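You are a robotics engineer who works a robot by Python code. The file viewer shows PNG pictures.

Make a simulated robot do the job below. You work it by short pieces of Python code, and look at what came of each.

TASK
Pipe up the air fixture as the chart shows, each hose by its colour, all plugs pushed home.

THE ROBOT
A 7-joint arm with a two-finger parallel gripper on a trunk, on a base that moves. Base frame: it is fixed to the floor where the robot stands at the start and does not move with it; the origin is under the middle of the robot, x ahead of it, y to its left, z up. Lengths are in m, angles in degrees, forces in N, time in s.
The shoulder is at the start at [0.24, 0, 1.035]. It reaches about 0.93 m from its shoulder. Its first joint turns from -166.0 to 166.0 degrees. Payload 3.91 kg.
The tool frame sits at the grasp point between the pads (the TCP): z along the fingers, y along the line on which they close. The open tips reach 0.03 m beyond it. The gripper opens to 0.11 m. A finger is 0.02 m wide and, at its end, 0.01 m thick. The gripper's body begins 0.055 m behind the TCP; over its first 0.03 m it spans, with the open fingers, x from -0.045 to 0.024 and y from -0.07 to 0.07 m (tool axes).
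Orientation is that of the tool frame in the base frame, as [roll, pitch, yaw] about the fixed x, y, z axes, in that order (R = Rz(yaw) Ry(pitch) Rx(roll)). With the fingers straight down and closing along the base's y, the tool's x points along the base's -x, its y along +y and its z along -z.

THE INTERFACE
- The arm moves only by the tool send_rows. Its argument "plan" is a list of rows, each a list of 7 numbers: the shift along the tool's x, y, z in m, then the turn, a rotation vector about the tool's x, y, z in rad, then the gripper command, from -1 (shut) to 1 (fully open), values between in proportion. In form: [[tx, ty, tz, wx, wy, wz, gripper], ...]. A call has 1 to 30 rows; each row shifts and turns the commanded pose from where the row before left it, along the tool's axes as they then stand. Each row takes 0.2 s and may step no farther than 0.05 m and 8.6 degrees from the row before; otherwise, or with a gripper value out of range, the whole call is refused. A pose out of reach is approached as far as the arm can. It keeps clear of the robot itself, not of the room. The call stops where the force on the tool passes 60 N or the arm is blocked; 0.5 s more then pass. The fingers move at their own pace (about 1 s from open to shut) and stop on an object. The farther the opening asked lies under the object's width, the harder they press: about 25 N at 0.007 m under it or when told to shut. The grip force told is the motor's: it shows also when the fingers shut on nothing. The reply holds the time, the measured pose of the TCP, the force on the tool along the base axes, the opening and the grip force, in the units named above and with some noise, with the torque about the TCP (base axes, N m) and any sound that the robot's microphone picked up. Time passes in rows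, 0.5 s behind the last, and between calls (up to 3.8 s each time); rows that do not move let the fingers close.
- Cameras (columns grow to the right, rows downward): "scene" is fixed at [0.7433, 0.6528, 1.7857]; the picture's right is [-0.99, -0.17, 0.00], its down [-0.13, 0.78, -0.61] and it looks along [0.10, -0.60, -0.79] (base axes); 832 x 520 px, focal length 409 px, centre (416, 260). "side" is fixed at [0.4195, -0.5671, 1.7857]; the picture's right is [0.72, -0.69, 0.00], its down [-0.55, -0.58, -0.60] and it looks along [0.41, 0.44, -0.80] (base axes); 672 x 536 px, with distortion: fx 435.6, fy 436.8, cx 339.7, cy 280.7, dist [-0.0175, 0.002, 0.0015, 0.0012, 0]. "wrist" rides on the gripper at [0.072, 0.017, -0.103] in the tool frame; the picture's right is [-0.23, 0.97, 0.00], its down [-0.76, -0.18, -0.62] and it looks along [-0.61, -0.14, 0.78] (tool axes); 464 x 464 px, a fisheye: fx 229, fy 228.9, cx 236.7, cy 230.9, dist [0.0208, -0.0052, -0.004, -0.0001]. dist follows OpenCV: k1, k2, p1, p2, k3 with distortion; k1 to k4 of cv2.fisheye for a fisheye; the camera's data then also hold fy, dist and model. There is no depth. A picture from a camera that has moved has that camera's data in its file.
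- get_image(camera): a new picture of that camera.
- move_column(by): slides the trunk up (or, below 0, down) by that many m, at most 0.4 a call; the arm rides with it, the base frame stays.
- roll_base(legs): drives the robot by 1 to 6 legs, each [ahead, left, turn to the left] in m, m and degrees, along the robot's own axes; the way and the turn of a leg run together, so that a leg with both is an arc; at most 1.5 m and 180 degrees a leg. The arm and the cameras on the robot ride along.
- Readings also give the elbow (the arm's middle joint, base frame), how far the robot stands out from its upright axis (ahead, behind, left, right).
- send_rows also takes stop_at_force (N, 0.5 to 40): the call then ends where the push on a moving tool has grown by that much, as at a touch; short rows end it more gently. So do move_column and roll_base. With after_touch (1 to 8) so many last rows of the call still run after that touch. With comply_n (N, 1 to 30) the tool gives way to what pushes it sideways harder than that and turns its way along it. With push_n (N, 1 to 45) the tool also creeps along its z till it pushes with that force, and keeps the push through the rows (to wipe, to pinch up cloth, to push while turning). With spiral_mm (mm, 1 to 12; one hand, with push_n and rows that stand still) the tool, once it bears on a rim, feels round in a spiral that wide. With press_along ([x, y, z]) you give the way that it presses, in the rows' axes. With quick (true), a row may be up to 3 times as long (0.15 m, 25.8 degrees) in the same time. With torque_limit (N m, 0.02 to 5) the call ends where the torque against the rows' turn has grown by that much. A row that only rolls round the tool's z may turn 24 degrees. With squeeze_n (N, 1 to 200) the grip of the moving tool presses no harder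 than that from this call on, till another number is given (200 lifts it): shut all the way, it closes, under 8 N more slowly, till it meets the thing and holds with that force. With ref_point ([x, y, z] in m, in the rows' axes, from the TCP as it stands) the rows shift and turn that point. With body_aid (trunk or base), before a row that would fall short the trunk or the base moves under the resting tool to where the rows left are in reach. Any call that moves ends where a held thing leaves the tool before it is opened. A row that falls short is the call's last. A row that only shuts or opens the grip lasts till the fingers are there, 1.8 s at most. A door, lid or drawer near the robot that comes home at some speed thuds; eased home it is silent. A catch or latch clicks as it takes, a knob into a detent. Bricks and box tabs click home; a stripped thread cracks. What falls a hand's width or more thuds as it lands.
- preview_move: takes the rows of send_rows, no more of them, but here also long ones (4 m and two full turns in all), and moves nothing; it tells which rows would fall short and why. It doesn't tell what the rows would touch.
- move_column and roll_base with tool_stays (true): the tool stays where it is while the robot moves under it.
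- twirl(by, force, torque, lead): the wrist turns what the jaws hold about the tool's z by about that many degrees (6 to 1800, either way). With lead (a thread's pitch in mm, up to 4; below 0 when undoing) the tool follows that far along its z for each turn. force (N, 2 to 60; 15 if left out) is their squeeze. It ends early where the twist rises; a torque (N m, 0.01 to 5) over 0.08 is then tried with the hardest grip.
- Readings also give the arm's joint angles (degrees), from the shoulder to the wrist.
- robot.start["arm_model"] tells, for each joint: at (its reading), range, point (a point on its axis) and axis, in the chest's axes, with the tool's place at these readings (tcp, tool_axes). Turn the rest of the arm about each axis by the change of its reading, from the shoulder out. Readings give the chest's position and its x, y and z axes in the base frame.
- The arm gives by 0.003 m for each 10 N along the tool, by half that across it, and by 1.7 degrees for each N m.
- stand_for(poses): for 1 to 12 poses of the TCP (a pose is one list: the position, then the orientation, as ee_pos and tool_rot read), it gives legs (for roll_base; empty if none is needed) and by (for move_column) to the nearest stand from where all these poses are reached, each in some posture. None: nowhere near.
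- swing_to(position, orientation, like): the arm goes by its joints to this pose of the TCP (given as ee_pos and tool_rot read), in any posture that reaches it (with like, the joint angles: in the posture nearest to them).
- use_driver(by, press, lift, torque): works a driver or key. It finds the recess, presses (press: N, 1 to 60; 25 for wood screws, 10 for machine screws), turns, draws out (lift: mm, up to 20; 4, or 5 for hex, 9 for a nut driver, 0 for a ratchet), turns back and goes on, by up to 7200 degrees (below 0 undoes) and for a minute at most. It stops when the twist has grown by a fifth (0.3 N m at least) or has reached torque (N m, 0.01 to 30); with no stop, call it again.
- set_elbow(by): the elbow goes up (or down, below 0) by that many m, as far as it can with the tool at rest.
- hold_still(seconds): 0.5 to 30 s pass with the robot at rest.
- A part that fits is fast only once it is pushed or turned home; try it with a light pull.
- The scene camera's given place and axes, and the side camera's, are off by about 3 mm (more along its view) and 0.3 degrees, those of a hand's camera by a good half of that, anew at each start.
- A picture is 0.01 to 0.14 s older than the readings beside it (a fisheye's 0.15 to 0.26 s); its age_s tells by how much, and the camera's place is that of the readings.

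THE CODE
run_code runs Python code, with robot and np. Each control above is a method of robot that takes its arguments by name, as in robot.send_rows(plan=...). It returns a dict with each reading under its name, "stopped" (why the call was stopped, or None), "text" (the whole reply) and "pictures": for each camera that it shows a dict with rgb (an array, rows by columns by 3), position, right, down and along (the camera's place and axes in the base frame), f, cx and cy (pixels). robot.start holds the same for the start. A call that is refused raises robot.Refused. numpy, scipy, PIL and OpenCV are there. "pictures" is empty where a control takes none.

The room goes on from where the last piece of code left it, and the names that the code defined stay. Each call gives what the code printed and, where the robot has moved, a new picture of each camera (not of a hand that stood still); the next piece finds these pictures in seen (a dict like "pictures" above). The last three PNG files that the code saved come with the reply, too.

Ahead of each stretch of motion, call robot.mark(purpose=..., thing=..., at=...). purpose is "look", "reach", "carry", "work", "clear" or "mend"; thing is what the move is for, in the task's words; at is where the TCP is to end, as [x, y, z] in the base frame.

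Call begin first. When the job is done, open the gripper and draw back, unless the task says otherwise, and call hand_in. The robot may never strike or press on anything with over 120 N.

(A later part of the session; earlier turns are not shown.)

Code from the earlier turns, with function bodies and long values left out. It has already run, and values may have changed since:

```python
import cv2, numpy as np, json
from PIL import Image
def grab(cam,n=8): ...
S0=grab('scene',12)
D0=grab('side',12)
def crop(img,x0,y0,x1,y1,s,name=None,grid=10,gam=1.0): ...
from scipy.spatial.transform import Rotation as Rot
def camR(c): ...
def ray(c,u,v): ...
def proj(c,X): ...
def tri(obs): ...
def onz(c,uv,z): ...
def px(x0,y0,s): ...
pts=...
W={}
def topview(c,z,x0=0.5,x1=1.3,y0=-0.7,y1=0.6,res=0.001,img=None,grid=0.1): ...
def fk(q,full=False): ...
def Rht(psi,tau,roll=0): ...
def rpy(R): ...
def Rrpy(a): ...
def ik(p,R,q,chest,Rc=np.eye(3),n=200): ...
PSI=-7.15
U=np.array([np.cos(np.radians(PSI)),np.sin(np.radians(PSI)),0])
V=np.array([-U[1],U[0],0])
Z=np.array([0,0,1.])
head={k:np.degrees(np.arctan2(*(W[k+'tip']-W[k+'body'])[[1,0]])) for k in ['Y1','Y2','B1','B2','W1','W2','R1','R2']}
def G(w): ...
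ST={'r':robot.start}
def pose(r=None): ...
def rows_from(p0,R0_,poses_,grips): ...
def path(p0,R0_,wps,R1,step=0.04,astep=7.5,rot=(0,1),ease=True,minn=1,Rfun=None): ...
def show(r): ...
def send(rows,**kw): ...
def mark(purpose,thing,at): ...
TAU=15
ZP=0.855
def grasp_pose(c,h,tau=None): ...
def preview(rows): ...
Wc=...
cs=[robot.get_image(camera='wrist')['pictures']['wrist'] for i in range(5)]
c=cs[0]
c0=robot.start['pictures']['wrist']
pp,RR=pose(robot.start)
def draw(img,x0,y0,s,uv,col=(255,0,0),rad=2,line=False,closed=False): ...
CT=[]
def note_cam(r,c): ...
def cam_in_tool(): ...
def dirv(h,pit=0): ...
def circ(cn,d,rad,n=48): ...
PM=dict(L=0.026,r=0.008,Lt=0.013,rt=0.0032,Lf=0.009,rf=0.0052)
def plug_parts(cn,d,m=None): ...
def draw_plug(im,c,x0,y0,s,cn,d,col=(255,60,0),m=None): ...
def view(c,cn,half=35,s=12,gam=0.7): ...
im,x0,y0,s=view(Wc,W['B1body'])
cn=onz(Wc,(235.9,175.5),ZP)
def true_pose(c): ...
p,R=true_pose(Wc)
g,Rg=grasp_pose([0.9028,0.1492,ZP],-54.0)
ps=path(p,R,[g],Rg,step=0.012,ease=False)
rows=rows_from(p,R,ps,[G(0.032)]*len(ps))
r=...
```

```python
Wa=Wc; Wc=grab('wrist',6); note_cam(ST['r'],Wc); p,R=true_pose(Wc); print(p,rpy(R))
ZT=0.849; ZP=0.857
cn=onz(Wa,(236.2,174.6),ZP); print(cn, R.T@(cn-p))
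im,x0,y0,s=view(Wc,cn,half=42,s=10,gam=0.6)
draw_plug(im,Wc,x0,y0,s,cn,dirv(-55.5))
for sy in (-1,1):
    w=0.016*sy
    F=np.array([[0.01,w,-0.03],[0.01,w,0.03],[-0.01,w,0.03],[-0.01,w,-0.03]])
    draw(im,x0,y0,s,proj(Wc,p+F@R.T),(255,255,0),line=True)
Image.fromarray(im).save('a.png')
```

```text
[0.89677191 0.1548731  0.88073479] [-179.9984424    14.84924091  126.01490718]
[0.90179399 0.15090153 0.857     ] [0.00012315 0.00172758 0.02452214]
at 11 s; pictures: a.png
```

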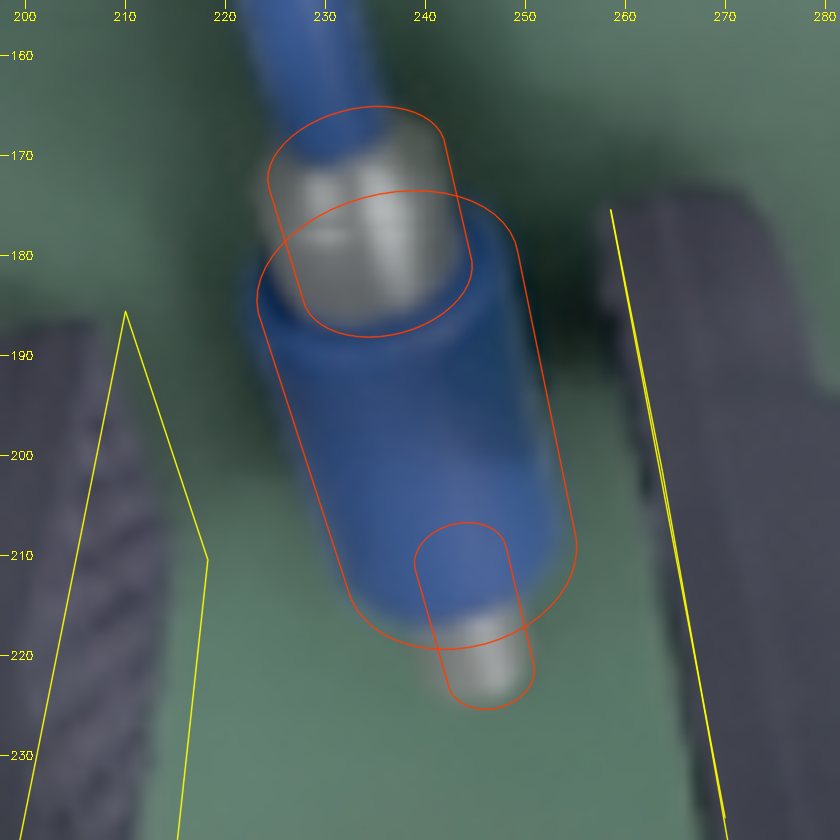

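```python
def dark_center(c,uv,rad=5):
    im=c['f32'].mean(2); x,y=uv
    for it in range(4):
        x0,y0=int(round(x)),int(round(y)); Y,X=np.mgrid[y0-rad-2:y0+rad+3,x0-rad-2:x0+rad+3]
        a=im[Y,X]; m=((X-x)**2+(Y-y)**2<=rad**2); lo=a[m].min(); hi=np.percentile(a[m],80)
        w=np.clip((lo+0.75*(hi-lo)-a)/(0.5*(hi-lo)),0,1)*m
        x,y=(w*X).sum()/w.sum(),(w*Y).sum()/w.sum()
    return (x,y)
ha=dark_center(Wa,(406.8,221.8),6); hb=dark_center(Wc,(434.5,248),6); print(ha,hb)
X,e=tri([(Wa,ha),(Wc,hb)]); print(X,e,X@U,X@V)
for c,h in ((Wa,ha),(Wc,hb)):
    o,d=ray(c,*h)
    for u in (1.024,1.027,1.030):
        X=o+d*(u-o@U)/(d@U); print(u,round(X@V,4),round(X[2],4))
crop(Wc['f32'],394,205,464,300,10,'a.png',gam=0.6)
```

```text
(np.float64(407.418281246085), np.float64(222.46262560898626)) (np.float64(434.5166508851379), np.float64(247.64484782876627))
[1.05487036 0.19712209 0.89719167] 0.0002042085128173476 1.0221320980368214 0.3268861826750548
1.024 0.3264 0.8963
1.027 0.326 0.8949
1.03 0.3256 0.8935
1.024 0.3269 0.8966
1.027 0.3266 0.8956
1.03 0.3263 0.8947
at 11 s; pictures: a.png
```

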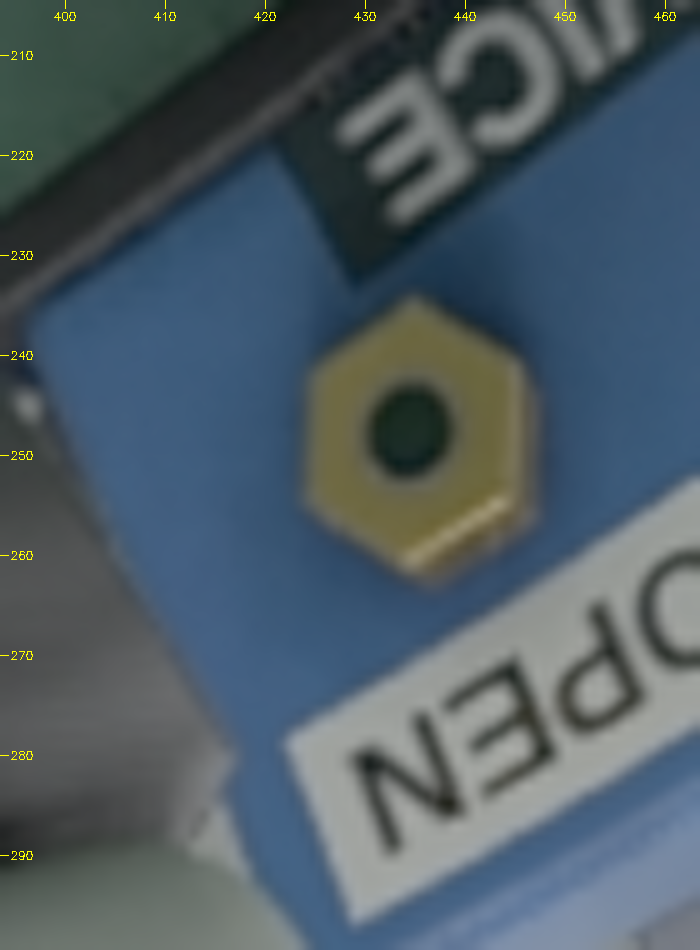

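```python
p,R=true_pose(Wc)
mark('reach','blue hose, first plug',p+[0,0,0.0006])
t=R.T@np.array([0,0,0.0006])+[0,0.0008,0]
r=send([[*map(float,t),0,0,0,G(0.026)],[0,0,0,0,0,0,-1]])
Wc=grab('wrist',6); note_cam(r,Wc); p,R=true_pose(Wc); print(p,rpy(R))
Wg=Wc
cn=onz(Wc,(236.3,196.5),ZP); print(cn,R.T@(cn-p))
im,x0,y0,s=view(Wc,cn,half=42,s=10,gam=0.6)
draw_plug(im,Wc,x0,y0,s,cn,dirv(-54))
Image.fromarray(im).save('a.png')
```

```text
t: 11.4
ee_pos: [0.8979, 0.1549, 0.8809]
tool_rot: [-180.0, 14.9, 126.0]
force: [0.3, 0.6, 0.0]
torque: [-0.01, 0.0, -0.01]
gripper_width: 0.0146
grip_force: 25.2
joint angles: [-53.5, 79.7, 93.0, 121.9, 104.0, 78.5, 165.6]
elbow: [0.7005, 0.5182, 1.0695]
joints allow a turn about the tool's z of: [10.0, -350.0]
trunk travel left (down, up): [-0.649, 0.033]
robot x, y, heading: [0.2231, 0.2516, 0.5]
stands out: [0.725, 0.34, 0.34, 0.34]
chest position: [0.363, 0.2522, 1.1333]
chest axes: [[1.0, 0.0061, 0.0], [-0.0061, 1.0, 0.0], [0.0, 0.0, 1.0]]
[0.89898336 0.15447978 0.88109569] [-179.87458113   14.88676618  126.02437484]
[0.90182059 0.14966017 0.857     ] [ 0.00081065 -0.00048579  0.02471817]
at 11 s; pictures: scene, wrist, side, a.png
```

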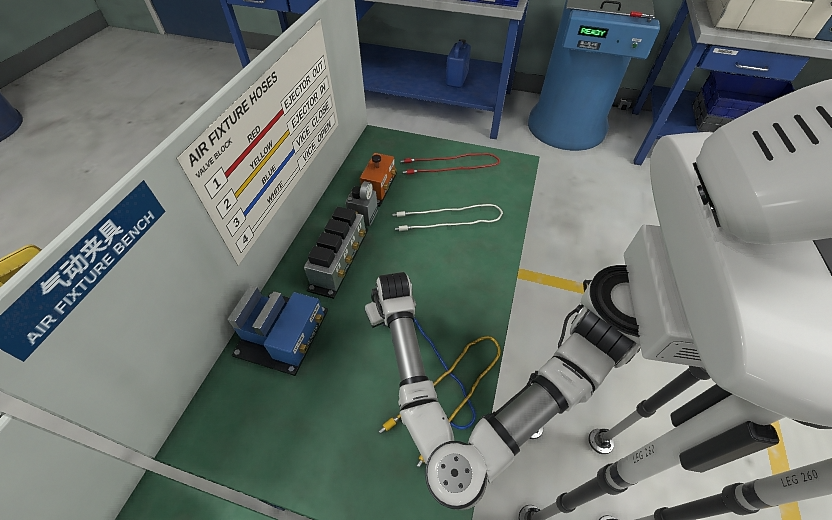

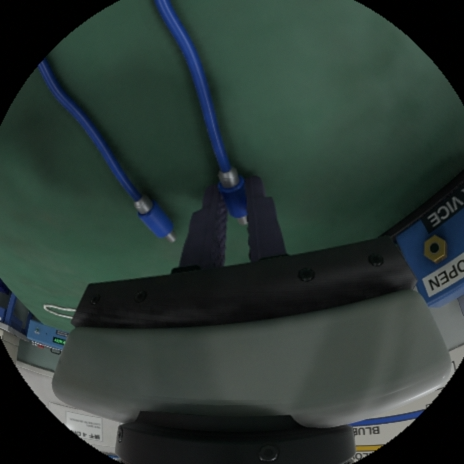

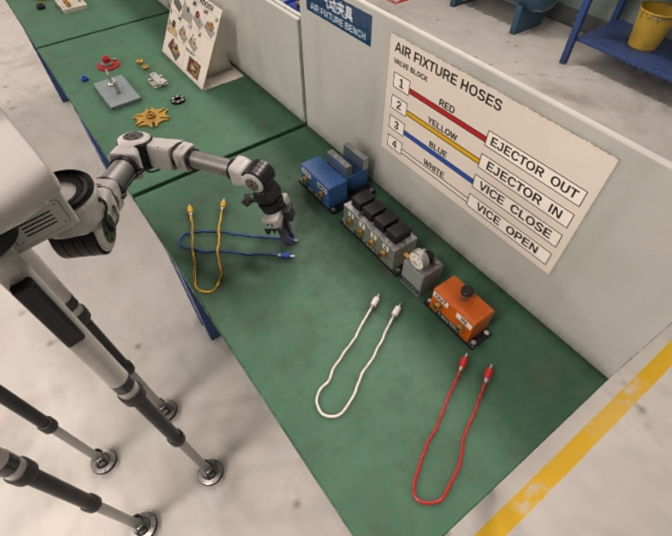

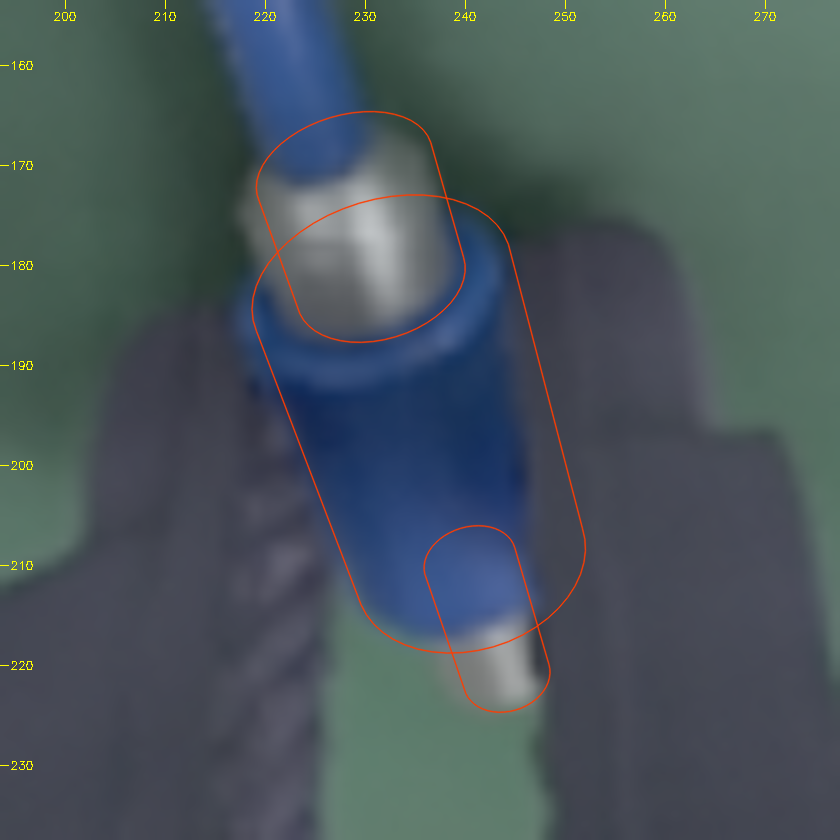

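```python
CAM_T=np.array([0.0724,0.0166,-0.1028]); CAM_R=cam_in_tool()[1]
def wcam(c,p,R):
    """the wrist picture c with the camera placed by the tool pose p,R"""
    d=dict(c); M=CAM_R@R.T; d['position']=p+R@CAM_T; d['right'],d['down'],d['along']=M; return d
def best_pose(r,c):
    p1,R1=pose(r); R2=camR(c).T@CAM_R; p2=np.array(c['position'])-R2@CAM_T
    return 0.6*p1+0.4*p2, Rot.from_matrix([R1,R2]).mean().as_matrix()
UM=1.026; ZPORT=0.896
PV={'close':0.4110,'open':0.3267,'v1':0.1838,'v2':0.1338,'v3':0.0838,'v4':0.0338,'out':-0.1742,'in':-0.2490}
def mouth(n): return UM*U+PV[n]*V+ZPORT*Z
RP=Rht(PSI,TAU)
PC=np.array([0.0005,0,0.0247]); PDIR=np.array([-np.cos(np.radians(TAU)),0,np.sin(np.radians(TAU))]); TIP=PC+0.026*PDIR
def tcp_for_tip(x,R=RP): return np.array(x)-R@TIP
p,R=best_pose(ST['r'],Wc); p=np.array([0.8979,0.1548,0.881])
goal=tcp_for_tip(mouth('close')-0.018*U+0.004*V)
ps=path(p,R,[p+[0.002,0.008,0.022],goal-0.07*U-0.04*V+0.002*Z,goal-0.025*U-0.002*V,goal],RP,step=0.025,astep=6,rot=(0.08,0.85))
rows=rows_from(p,R,ps,[-1]*len(ps)); print(len(ps),goal)
if preview(rows):
    mark('carry','blue hose, first plug to VICE CLOSE',goal); r=send(rows)
    Wc=grab('wrist',6); p,R=best_pose(r,Wc); print(p,rpy(R)); Wp=wcam(Wc,p,R)
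    im,x0,y0,s=view(Wp,p+R@TIP,half=50,s=9,gam=0.6)
    draw_plug(im,Wp,x0,y0,s,p+R@PC,R@PDIR); draw(im,x0,y0,s,proj(Wp,circ(mouth('close'),U,0.004)),(0,255,0),line=True,closed=True)
    Image.fromarray(im).save('a.png')
```

```text
12 [1.02015373 0.29028143 0.91998778]
preview: every row is in reach
t: 14.2
ee_pos: [1.0208, 0.2895, 0.9195]
tool_rot: [179.9, 15.2, 172.7]
force: [-0.2, -0.1, -0.4]
torque: [-0.01, -0.01, 0.02]
gripper_width: 0.0145
grip_force: 24.7
joint angles: [-55.6, 83.7, 87.0, 102.5, 105.1, 82.4, 140.8]
elbow: [0.6955, 0.5325, 1.094]
joints allow a turn about the tool's z of: [30.0, -330.0]
trunk travel left (down, up): [-0.649, 0.033]
robot x, y, heading: [0.2231, 0.2516, 0.5]
stands out: [0.827, 0.34, 0.347, 0.34]
chest position: [0.3635, 0.2533, 1.1331]
chest axes: [[1.0, 0.0062, 0.0], [-0.0062, 1.0, 0.0], [0.0, 0.0, 1.0]]
[1.02066361 0.28909016 0.91992641] [179.87406483  15.20868359 172.6626472 ]
at 14 s; pictures: scene, wrist, side, a.png
```

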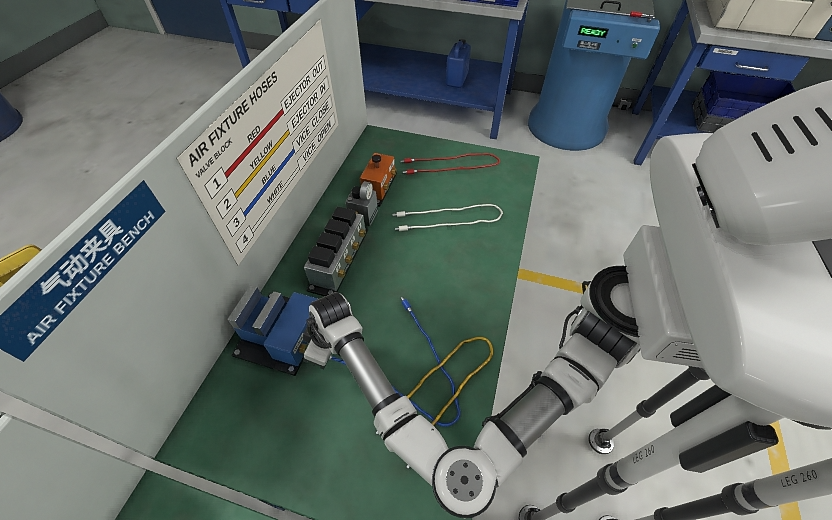

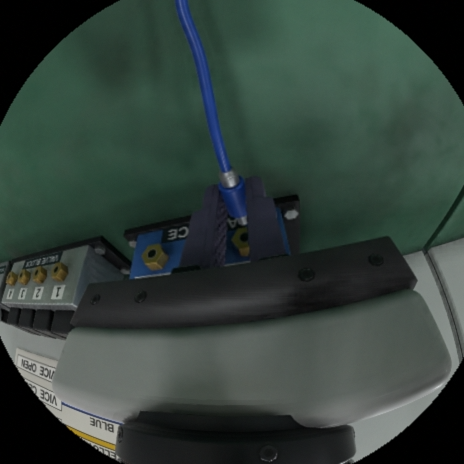

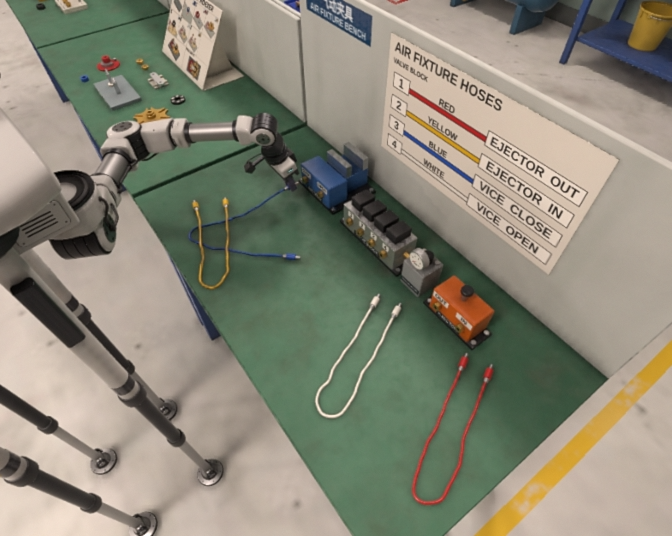

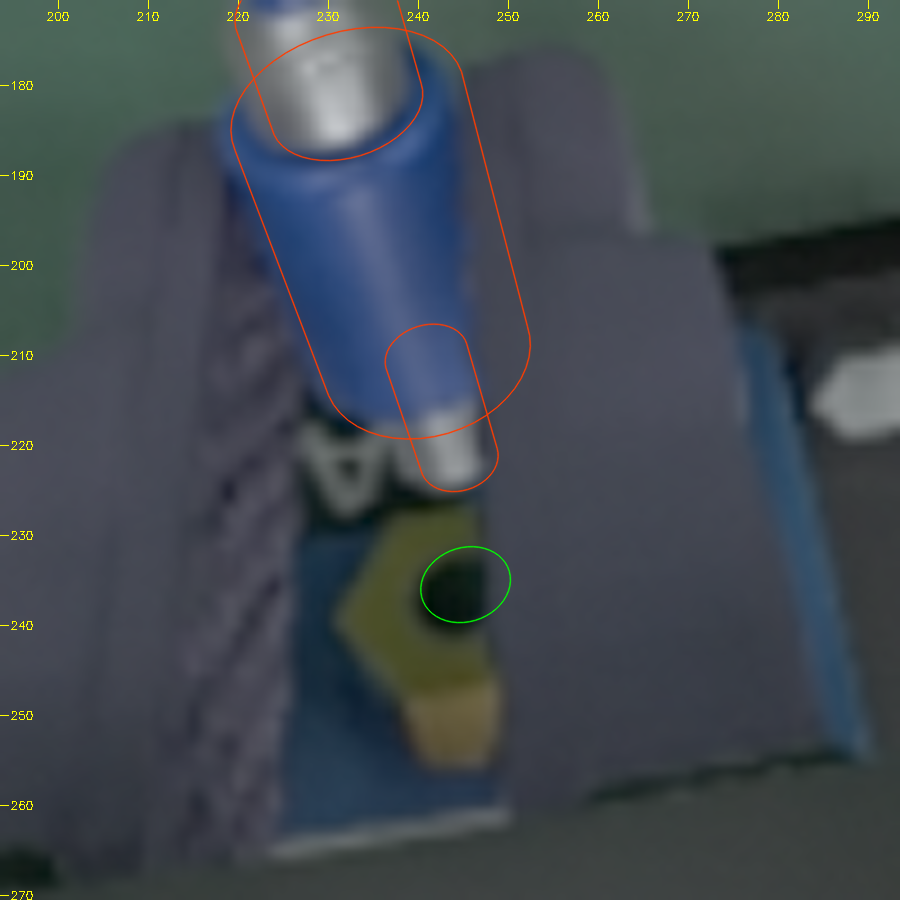

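```python
VIEWS={'a':wcam(Wa,np.array([0.8919,0.1657,0.9187]),Rrpy([-179.95,14.9,126.6])),'g':wcam(Wg,np.array([0.8981,0.1548,0.881]),Rrpy([-179.97,14.89,126.0])),'c':Wp}
hg=dark_center(Wg,(434.5,248),6)
hc=dark_center(Wp,proj(Wp,mouth('open'))[0]+[0,1],5); print(hg,hc,proj(Wp,mouth('open')))
X,e=tri([(VIEWS['a'],ha),(VIEWS['g'],hg),(Wp,hc)]); print(X@U,X@V,X[2],e)
def on_u(c,uv,u):
    o,d=ray(c,*uv); return o+d*(u-o@U)/(d@U)
for u in (1.024,1.026,1.028):
    A=on_u(Wp,hc,u); B=on_u(Wp,(244.8,236.7),u); print(u,'open',round(A@V,4),round(A[2],4),'close',round(B@V,4),round(B[2],4))
def hexa(m,rad=0.0104):
    t=np.radians(np.arange(6)*60); return m+rad*(np.outer(np.cos(t),V)+np.outer(np.sin(t),Z))
im=crop(Wp['f32'],130,215,270,290,8,None,grid=10,gam=0.6)
for n in ('open','close'):
    m=on_u(Wp,hc if n=='open' else (244.8,236.7),1.026)
    draw(im,130,215,8,proj(Wp,circ(m,U,0.0035)),(0,255,0),line=True,closed=True); draw(im,130,215,8,proj(Wp,hexa(m)),(255,0,0),line=True,closed=True); draw(im,130,215,8,proj(Wp,hexa(m+0.012*U)),(255,0,255),line=True,closed=True)
Image.fromarray(im).save('a.png')
Image.fromarray(crop(Wp['f32'],0,230,130,340,8,None,grid=0,gam=0.6)[::-1,::-1]).save('b.png')
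Dn=grab('side',8); crop(Dn['f32'],255,150,335,220,12,'c.png',gam=0.7)
```

```text
(np.float64(433.9537104293867), np.float64(247.54170842939772)) (np.float64(151.33999447608412), np.float64(253.1380314549559)) [[151.1215042  252.16624409]]
1.0272724544037586 0.32608255546610393 0.8954773616936258 0.0009400390710954788
1.024 open 0.3285 0.8985 close 0.4108 0.8986
1.026 open 0.3271 0.8971 close 0.4106 0.8972
1.028 open 0.3257 0.8957 close 0.4103 0.8957
at 14 s; pictures: a.png, b.png, c.png
```

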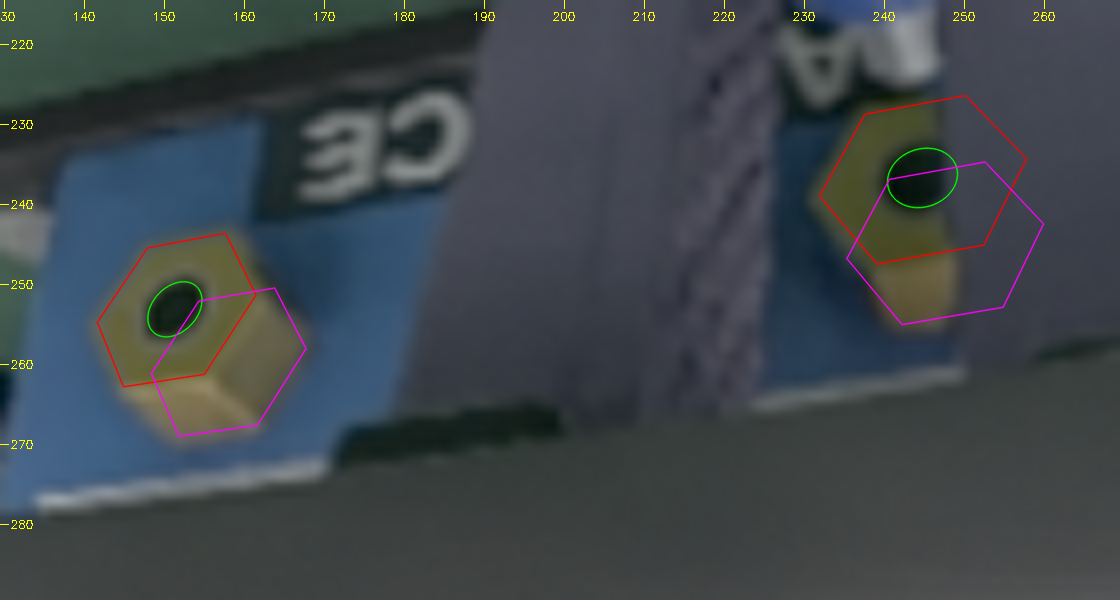

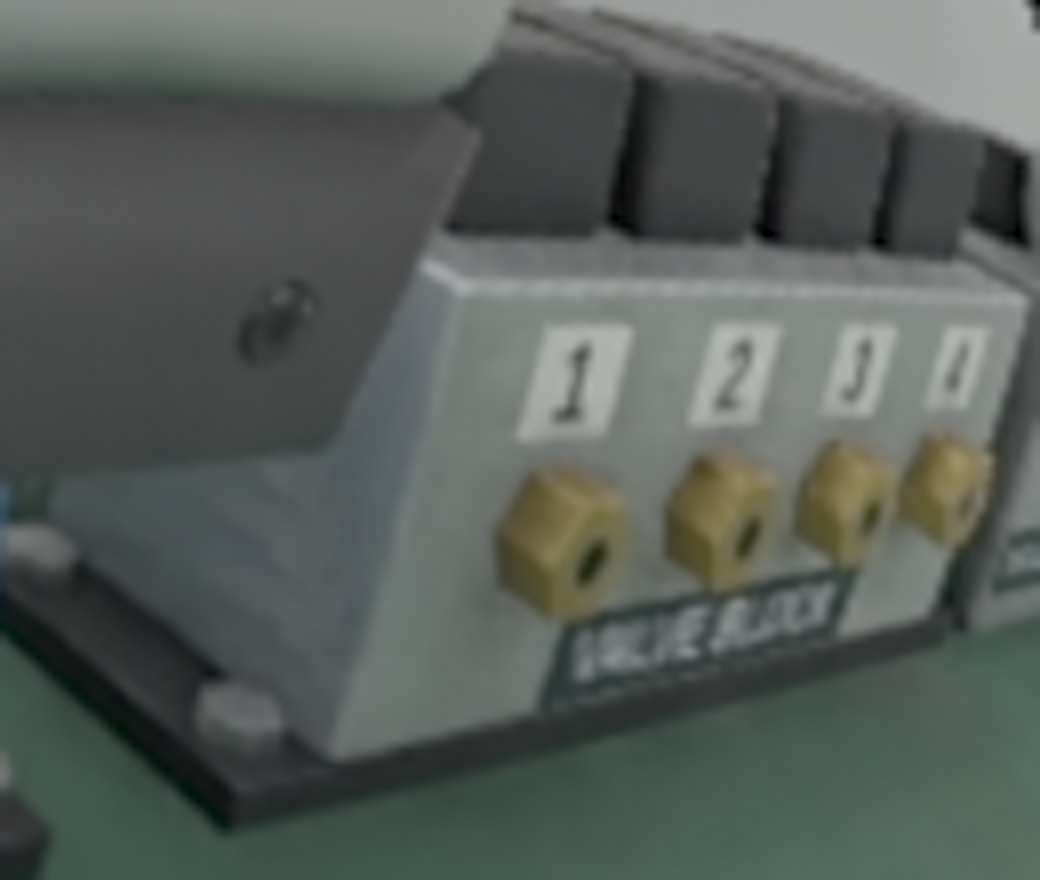

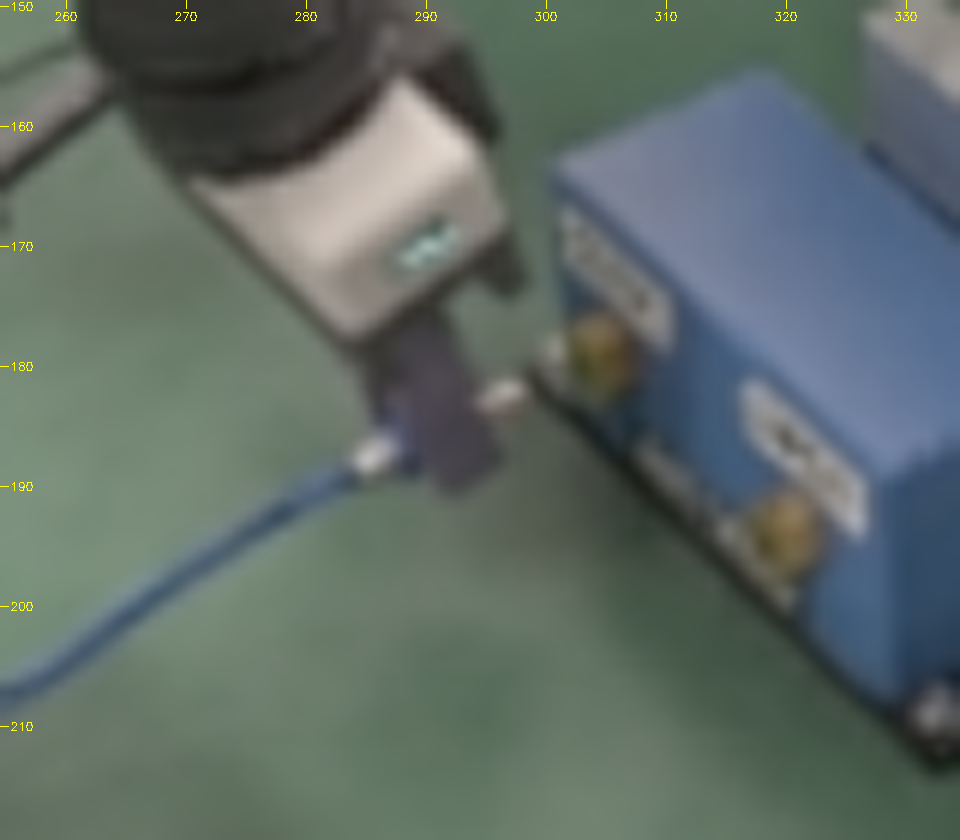

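```python
UM=1.0275; ZPORT=0.8958; PV['close']=0.4104; PV['open']=0.3261
TIP=PC+0.026*PDIR+[0,-0.0005,0]
def tipuvz(p,R): t=p+R@TIP; return np.array([t@U-UM,t@V,t[2]]).round(4)
print(tipuvz(p,R))
m=mouth('close')
tg=[m-0.011*U+0.001*V,m-0.005*U,m,m+0.005*U,m+0.010*U,m+0.015*U]
ps=[(tcp_for_tip(x),RP) for x in tg]
rows=rows_from(p,R,ps,[-1]*len(ps))
mark('work','blue hose, first plug into VICE CLOSE',tcp_for_tip(m+0.013*U))
r=send(rows,stop_at_force=10)
Wc=grab('wrist',4); p,R=best_pose(r,Wc); Wp=wcam(Wc,p,R); print(tipuvz(p,R))
im,x0,y0,s=view(Wp,p+R@PC,half=50,s=9,gam=0.6)
draw_plug(im,Wp,x0,y0,s,p+R@PC,R@PDIR); Image.fromarray(im).save('a.png')
```

```text
[-0.0188  0.4133  0.8961]
t: 16.4
ee_pos: [1.0487, 0.2835, 0.9214]
tool_rot: [179.9, 14.8, 172.9]
force: [1.5, 2.2, 1.1]
torque: [0.01, -0.09, 0.06]
gripper_width: 0.0145
grip_force: 24.6
joint angles: [-51.4, 84.5, 86.8, 96.0, 104.2, 82.0, 142.8]
elbow: [0.7119, 0.5127, 1.099]
joints allow a turn about the tool's z of: [30.0, -330.0]
trunk travel left (down, up): [-0.648, 0.035]
robot x, y, heading: [0.2232, 0.2516, 0.4]
stands out: [0.855, 0.34, 0.34, 0.34]
chest position: [0.3638, 0.2532, 1.1331]
chest axes: [[1.0, 0.0061, -0.0001], [-0.0061, 1.0, 0.0], [0.0001, 0.0, 1.0]]
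stopped in row 6: the force on the tool changed by as much as was asked; the commanded pose now lies on the row's line, as far along as the tool got
[0.0092 0.4107 0.8974]
at 16 s; pictures: scene, wrist, side, a.png
```

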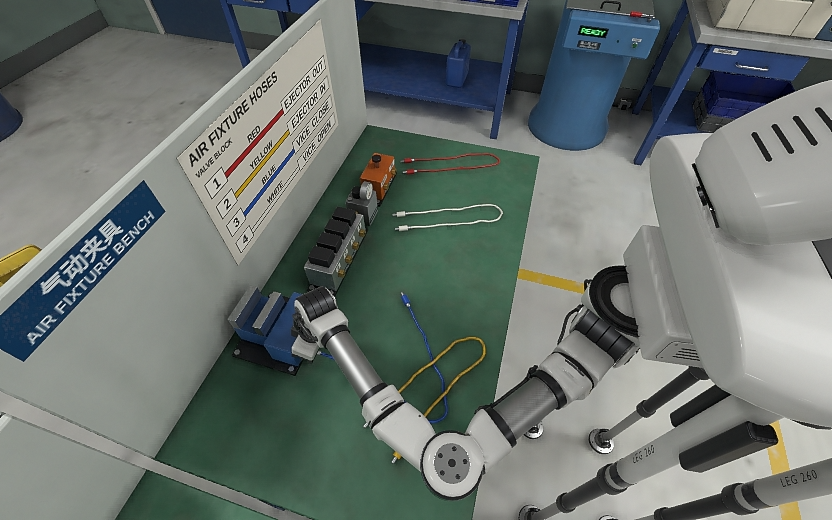

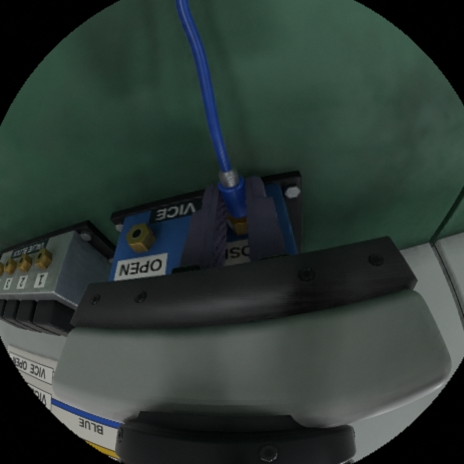

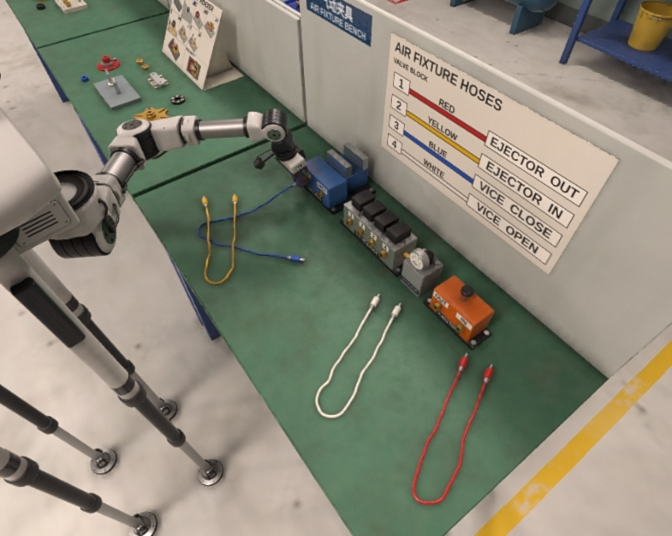

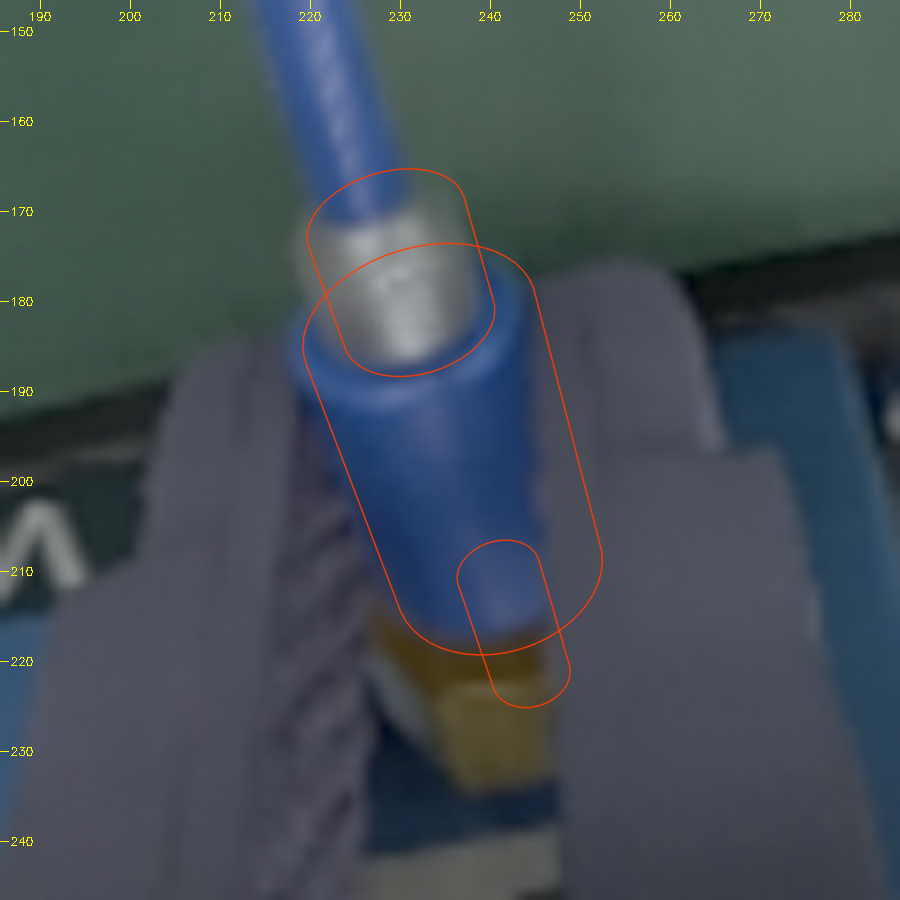

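```python
AX=[float(x) for x in R.T@U]; print(AX)
def look_port(r,name='a.png'):
    global Wc,Wp,p,R
    Wc=grab('wrist',4); p,R=best_pose(r,Wc); Wp=wcam(Wc,p,R); print('tip depth,v,z',tipuvz(p,R),'F uvz',np.round([np.dot(r['force'],U),np.dot(r['force'],V),r['force'][2]],1))
    im,x0,y0,s=view(Wp,p+R@PC,half=50,s=7,gam=0.6)
    draw_plug(im,Wp,x0,y0,s,p+R@PC,R@PDIR); Image.fromarray(im).save(name)
mark('work','blue hose, first plug into VICE CLOSE',tcp_for_tip(m+0.013*U))
r=send([[0,0,0,0,0,0,-1]]*6,push_n=25,press_along=AX)
look_port(r)
```

```text
[-0.966701059624565, -0.0014499586775945485, 0.2559041987552683]
t: 17.8
ee_pos: [1.0527, 0.2822, 0.9207]
tool_rot: [-179.9, 13.9, 173.1]
force: [-22.6, 5.2, 1.8]
mean force: [-15.42, 4.63, 1.95]
torque: [0.13, 0.48, 0.04]
gripper_width: 0.0145
grip_force: 24.6
joint angles: [-50.2, 84.6, 86.8, 93.9, 103.3, 82.4, 143.6]
elbow: [0.7183, 0.5111, 1.1]
joints allow a turn about the tool's z of: [30.0, -340.0]
trunk travel left (down, up): [-0.648, 0.035]
robot x, y, heading: [0.223, 0.2516, 0.5]
stands out: [0.861, 0.34, 0.34, 0.34]
chest position: [0.3613, 0.254, 1.132]
chest axes: [[1.0, 0.0063, 0.0016], [-0.0063, 1.0, -0.0004], [-0.0016, 0.0004, 1.0]]
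heard: snap
tip depth,v,z [0.0132 0.4109 0.8968] F uvz [-23.1   2.3   1.8]
at 18 s; pictures: scene, wrist, side, a.png
```

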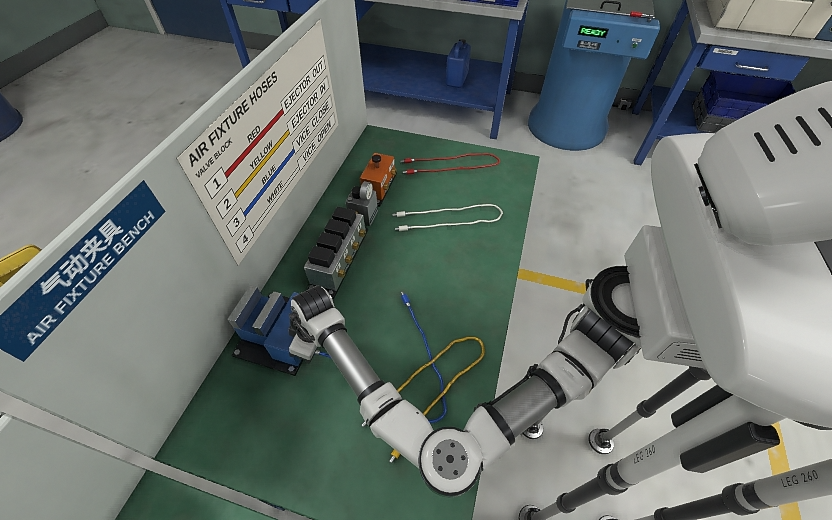

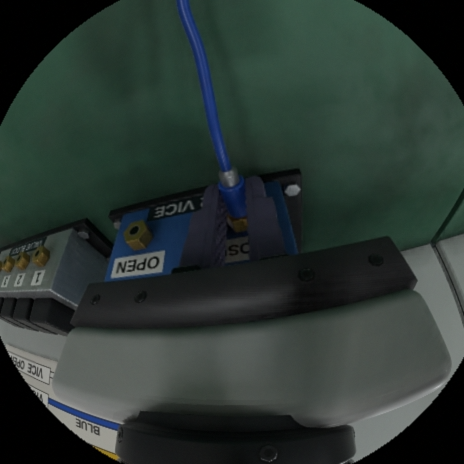

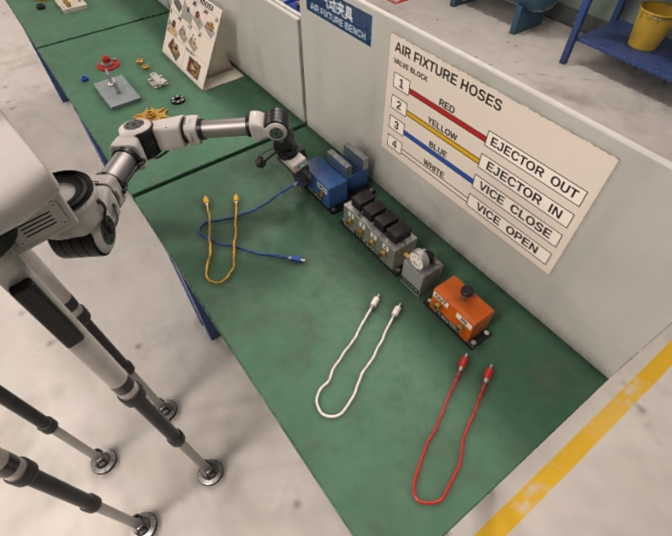

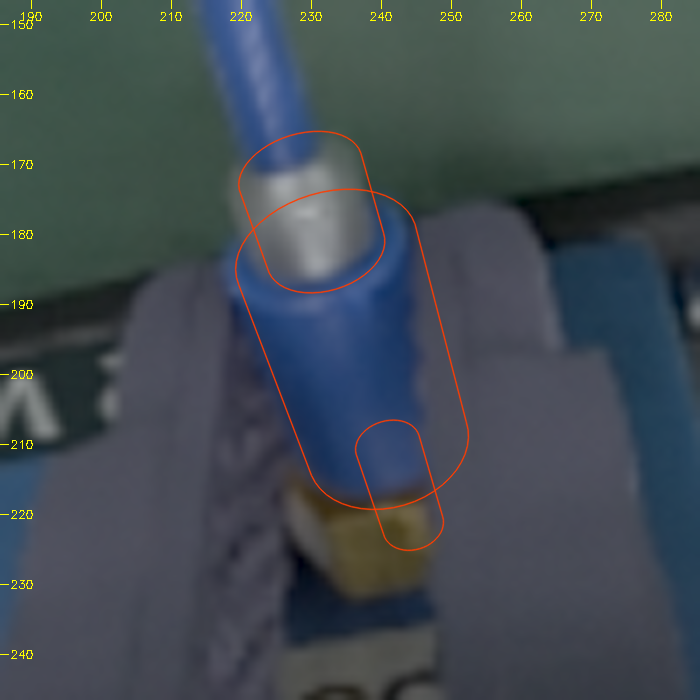

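```python
mark('work','blue hose, first plug: light pull',p)
r=send([[0,0,0,0,0,0,-1]]*5,push_n=8,press_along=[-x for x in AX])
look_port(r)
```

```text
t: 18.9
ee_pos: [1.0499, 0.2826, 0.9209]
tool_rot: [-179.9, 15.6, 173.3]
force: [8.5, 3.4, -0.2]
mean force: [2.01, 2.88, 0.72]
torque: [0.1, -0.18, 0.11]
gripper_width: 0.0145
grip_force: 24.9
joint angles: [-51.7, 84.4, 87.0, 96.5, 104.7, 81.1, 142.3]
elbow: [0.7128, 0.514, 1.0999]
joints allow a turn about the tool's z of: [30.0, -330.0]
trunk travel left (down, up): [-0.648, 0.035]
robot x, y, heading: [0.2231, 0.2516, 0.5]
stands out: [0.855, 0.34, 0.34, 0.34]
chest position: [0.3644, 0.2524, 1.132]
chest axes: [[1.0, 0.0062, -0.0005], [-0.0062, 1.0, -0.0002], [0.0005, 0.0002, 1.0]]
tip depth,v,z [0.0111 0.4105 0.8974] F uvz [ 8.   4.4 -0.2]
at 19 s; pictures: scene, wrist, side, a.png
```

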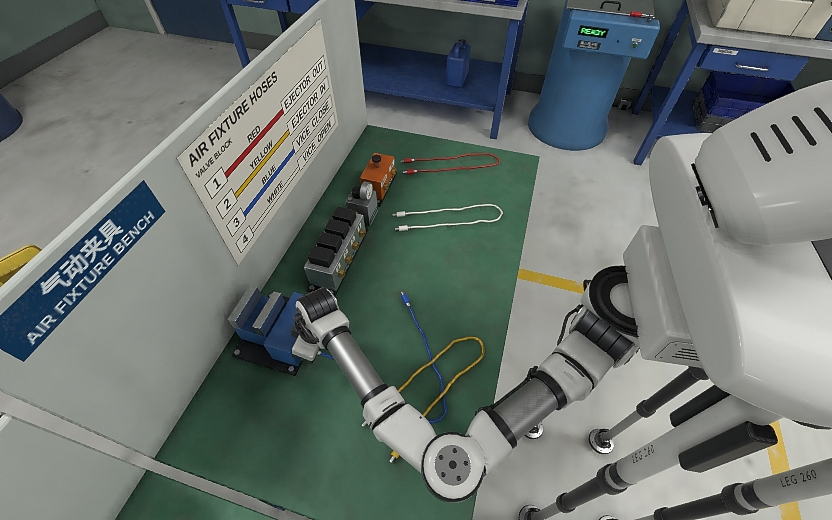

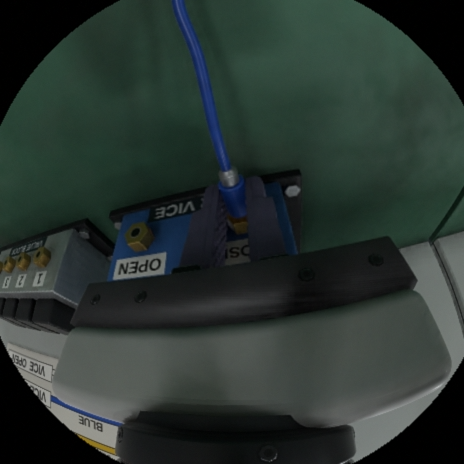

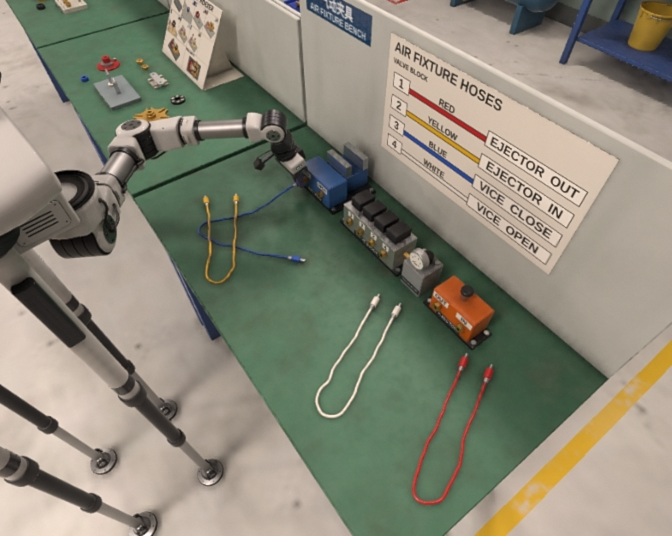

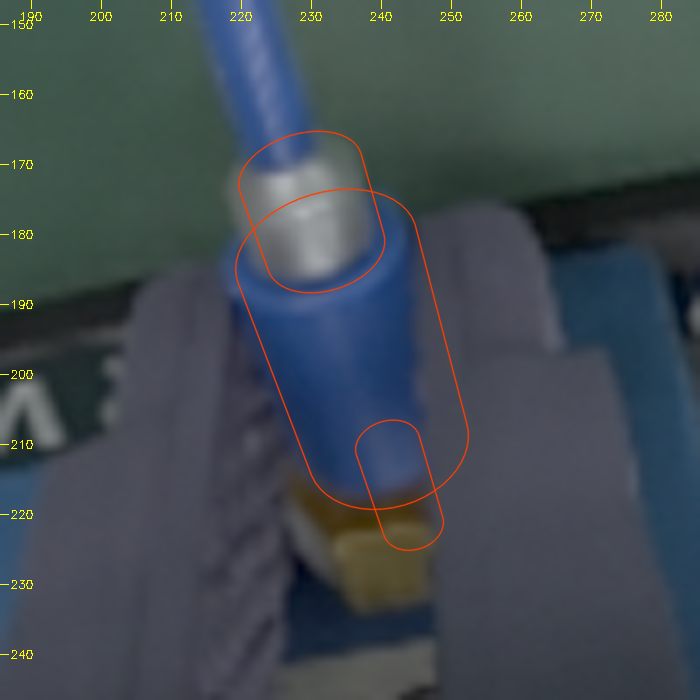

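```python
def tops(x0,x1,y0,y1,res=0.0004,z=0.855,name='a.png',n=6,grid=0.02):
    global S1,D1
    S1=grab('scene',n); D1=grab('side',n)
    o=[]
    for c in (S1,D1):
        g=(np.clip(c['f32']/255,0,1)**0.8*255).astype(np.uint8)
        o.append(topview(c,z,x0,x1,y0,y1,res,g,grid))
    Image.fromarray(np.concatenate(o,1)).save(name)
    return lambda X,Y:np.array([x1-Y*res,y1-(X%o[0].shape[1])*res,ZP])
f=tops(0.78,0.94,0.02,0.18,res=0.0003)
```

```text
at 19 s; pictures: a.png
```

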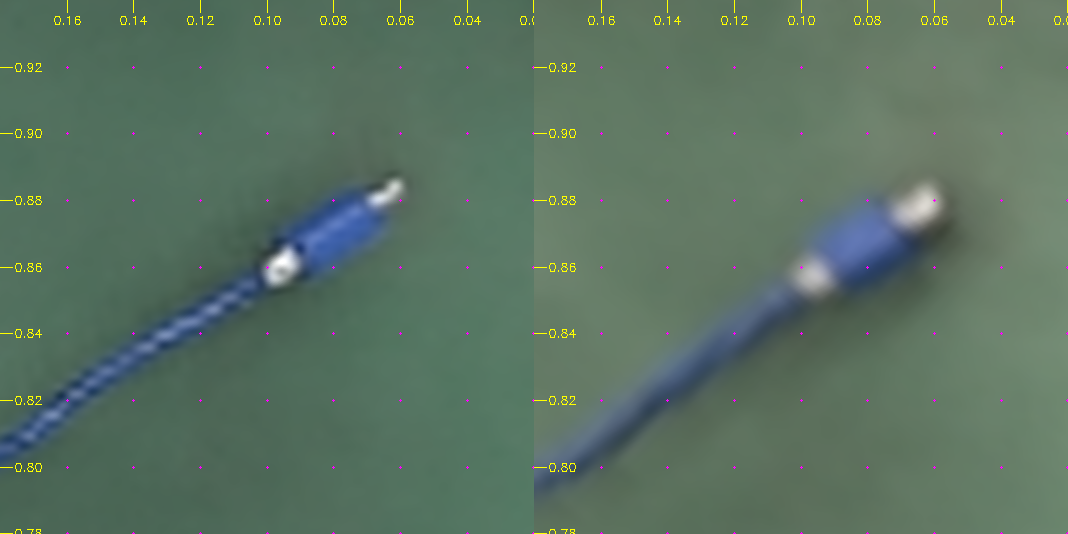

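```python
DZ=0.0240   # plug axis beyond the TCP with the tips about 1 mm over the bench
def grasp_pose(c,h,tau=None):
    R=Rht(h,TAU if tau is None else tau)
    return np.array(c)-DZ*R[:,2]-0.0005*R[:,0]*(-1),R
def release(thing,w=0.032):
    global p,R
    mark('clear',thing,p+0.0015*U)
    t=R.T@(0.0015*U)
    r=robot.send_rows(plan=[[*map(float,t),0,0,0,G(w)],[0,0,0,0,0,0,G(w)]]); ST['r']=r
    print('released',r['gripper_width'],r['force'],r['stopped'],[l for l in r['text'].split('\n') if 'heard' in l]); p,R=pose(r); return r
def to_pre(c,h,thing,via,w=0.038,w0=0.032,back=0.035,rot=(0.12,0.9),step=0.04,Rfun=None,tau=None):
    global p,R,Wc,Wp
    g,Rg=grasp_pose(c,h,tau); pre=g-back*Rg[:,2]
    ps=path(p,R,list(via)+[pre],Rg,rot=rot,step=step,Rfun=Rfun); n=len(ps)
    rows=rows_from(p,R,ps,[G(w0)]*3+[G(w)]*(n-3)); print(n,pre)
    if preview(rows):
        mark('reach',thing,g); r=send(rows)
        Wc=grab('wrist',5); p,R=best_pose(r,Wc); Wp=wcam(Wc,p,R)
        show_plug(c,h)
def show_plug(c,h,pit=0,name='a.png'):
    im,x0,y0,s=view(Wp,np.array(c),half=40,s=10,gam=0.7); draw_plug(im,Wp,x0,y0,s,np.array(c),dirv(h,pit)); Image.fromarray(im).save(name); print('model centre px',proj(Wp,c).round(1))
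PM=dict(L=0.025,r=0.0079,Lt=0.0135,rt=0.003,Lf=0.009,rf=0.0054)
cB2=np.array([0.8695,0.0797,ZP])
r=release('blue hose, first plug')
if r['gripper_width']>0.028:
    to_pre(cB2,-56,'blue hose, second plug',[p-0.03*R[:,2]-0.002*U,p+[-0.06,-0.05,0.06],cB2+[-0.005,0.04,0.095]])
```

```text
released 0.0318 [-0.1, -0.4, 0.0] None []
10 [0.86069087 0.09276007 0.91386021]
preview: every row is in reach
t: 22.3
ee_pos: [0.8602, 0.0919, 0.9131]
tool_rot: [180.0, 14.8, 124.2]
force: [0.2, 0.1, 1.3]
torque: [-0.01, -0.01, -0.01]
gripper_width: 0.0377
grip_force: 0.1
joint angles: [-45.3, 82.3, 90.2, 126.4, 102.6, 80.9, 154.9]
elbow: [0.7396, 0.4843, 1.0866]
joints allow a turn about the tool's z of: [20.0, -340.0]
trunk travel left (down, up): [-0.647, 0.035]
robot x, y, heading: [0.2231, 0.2516, 0.5]
stands out: [0.688, 0.34, 0.34, 0.34]
chest position: [0.3634, 0.2522, 1.1358]
chest axes: [[1.0, 0.0062, 0.0001], [-0.0062, 1.0, 0.0], [-0.0001, 0.0, 1.0]]
model centre px [[238.1 177.2]]
at 22 s; pictures: scene, wrist, side, a.png
```

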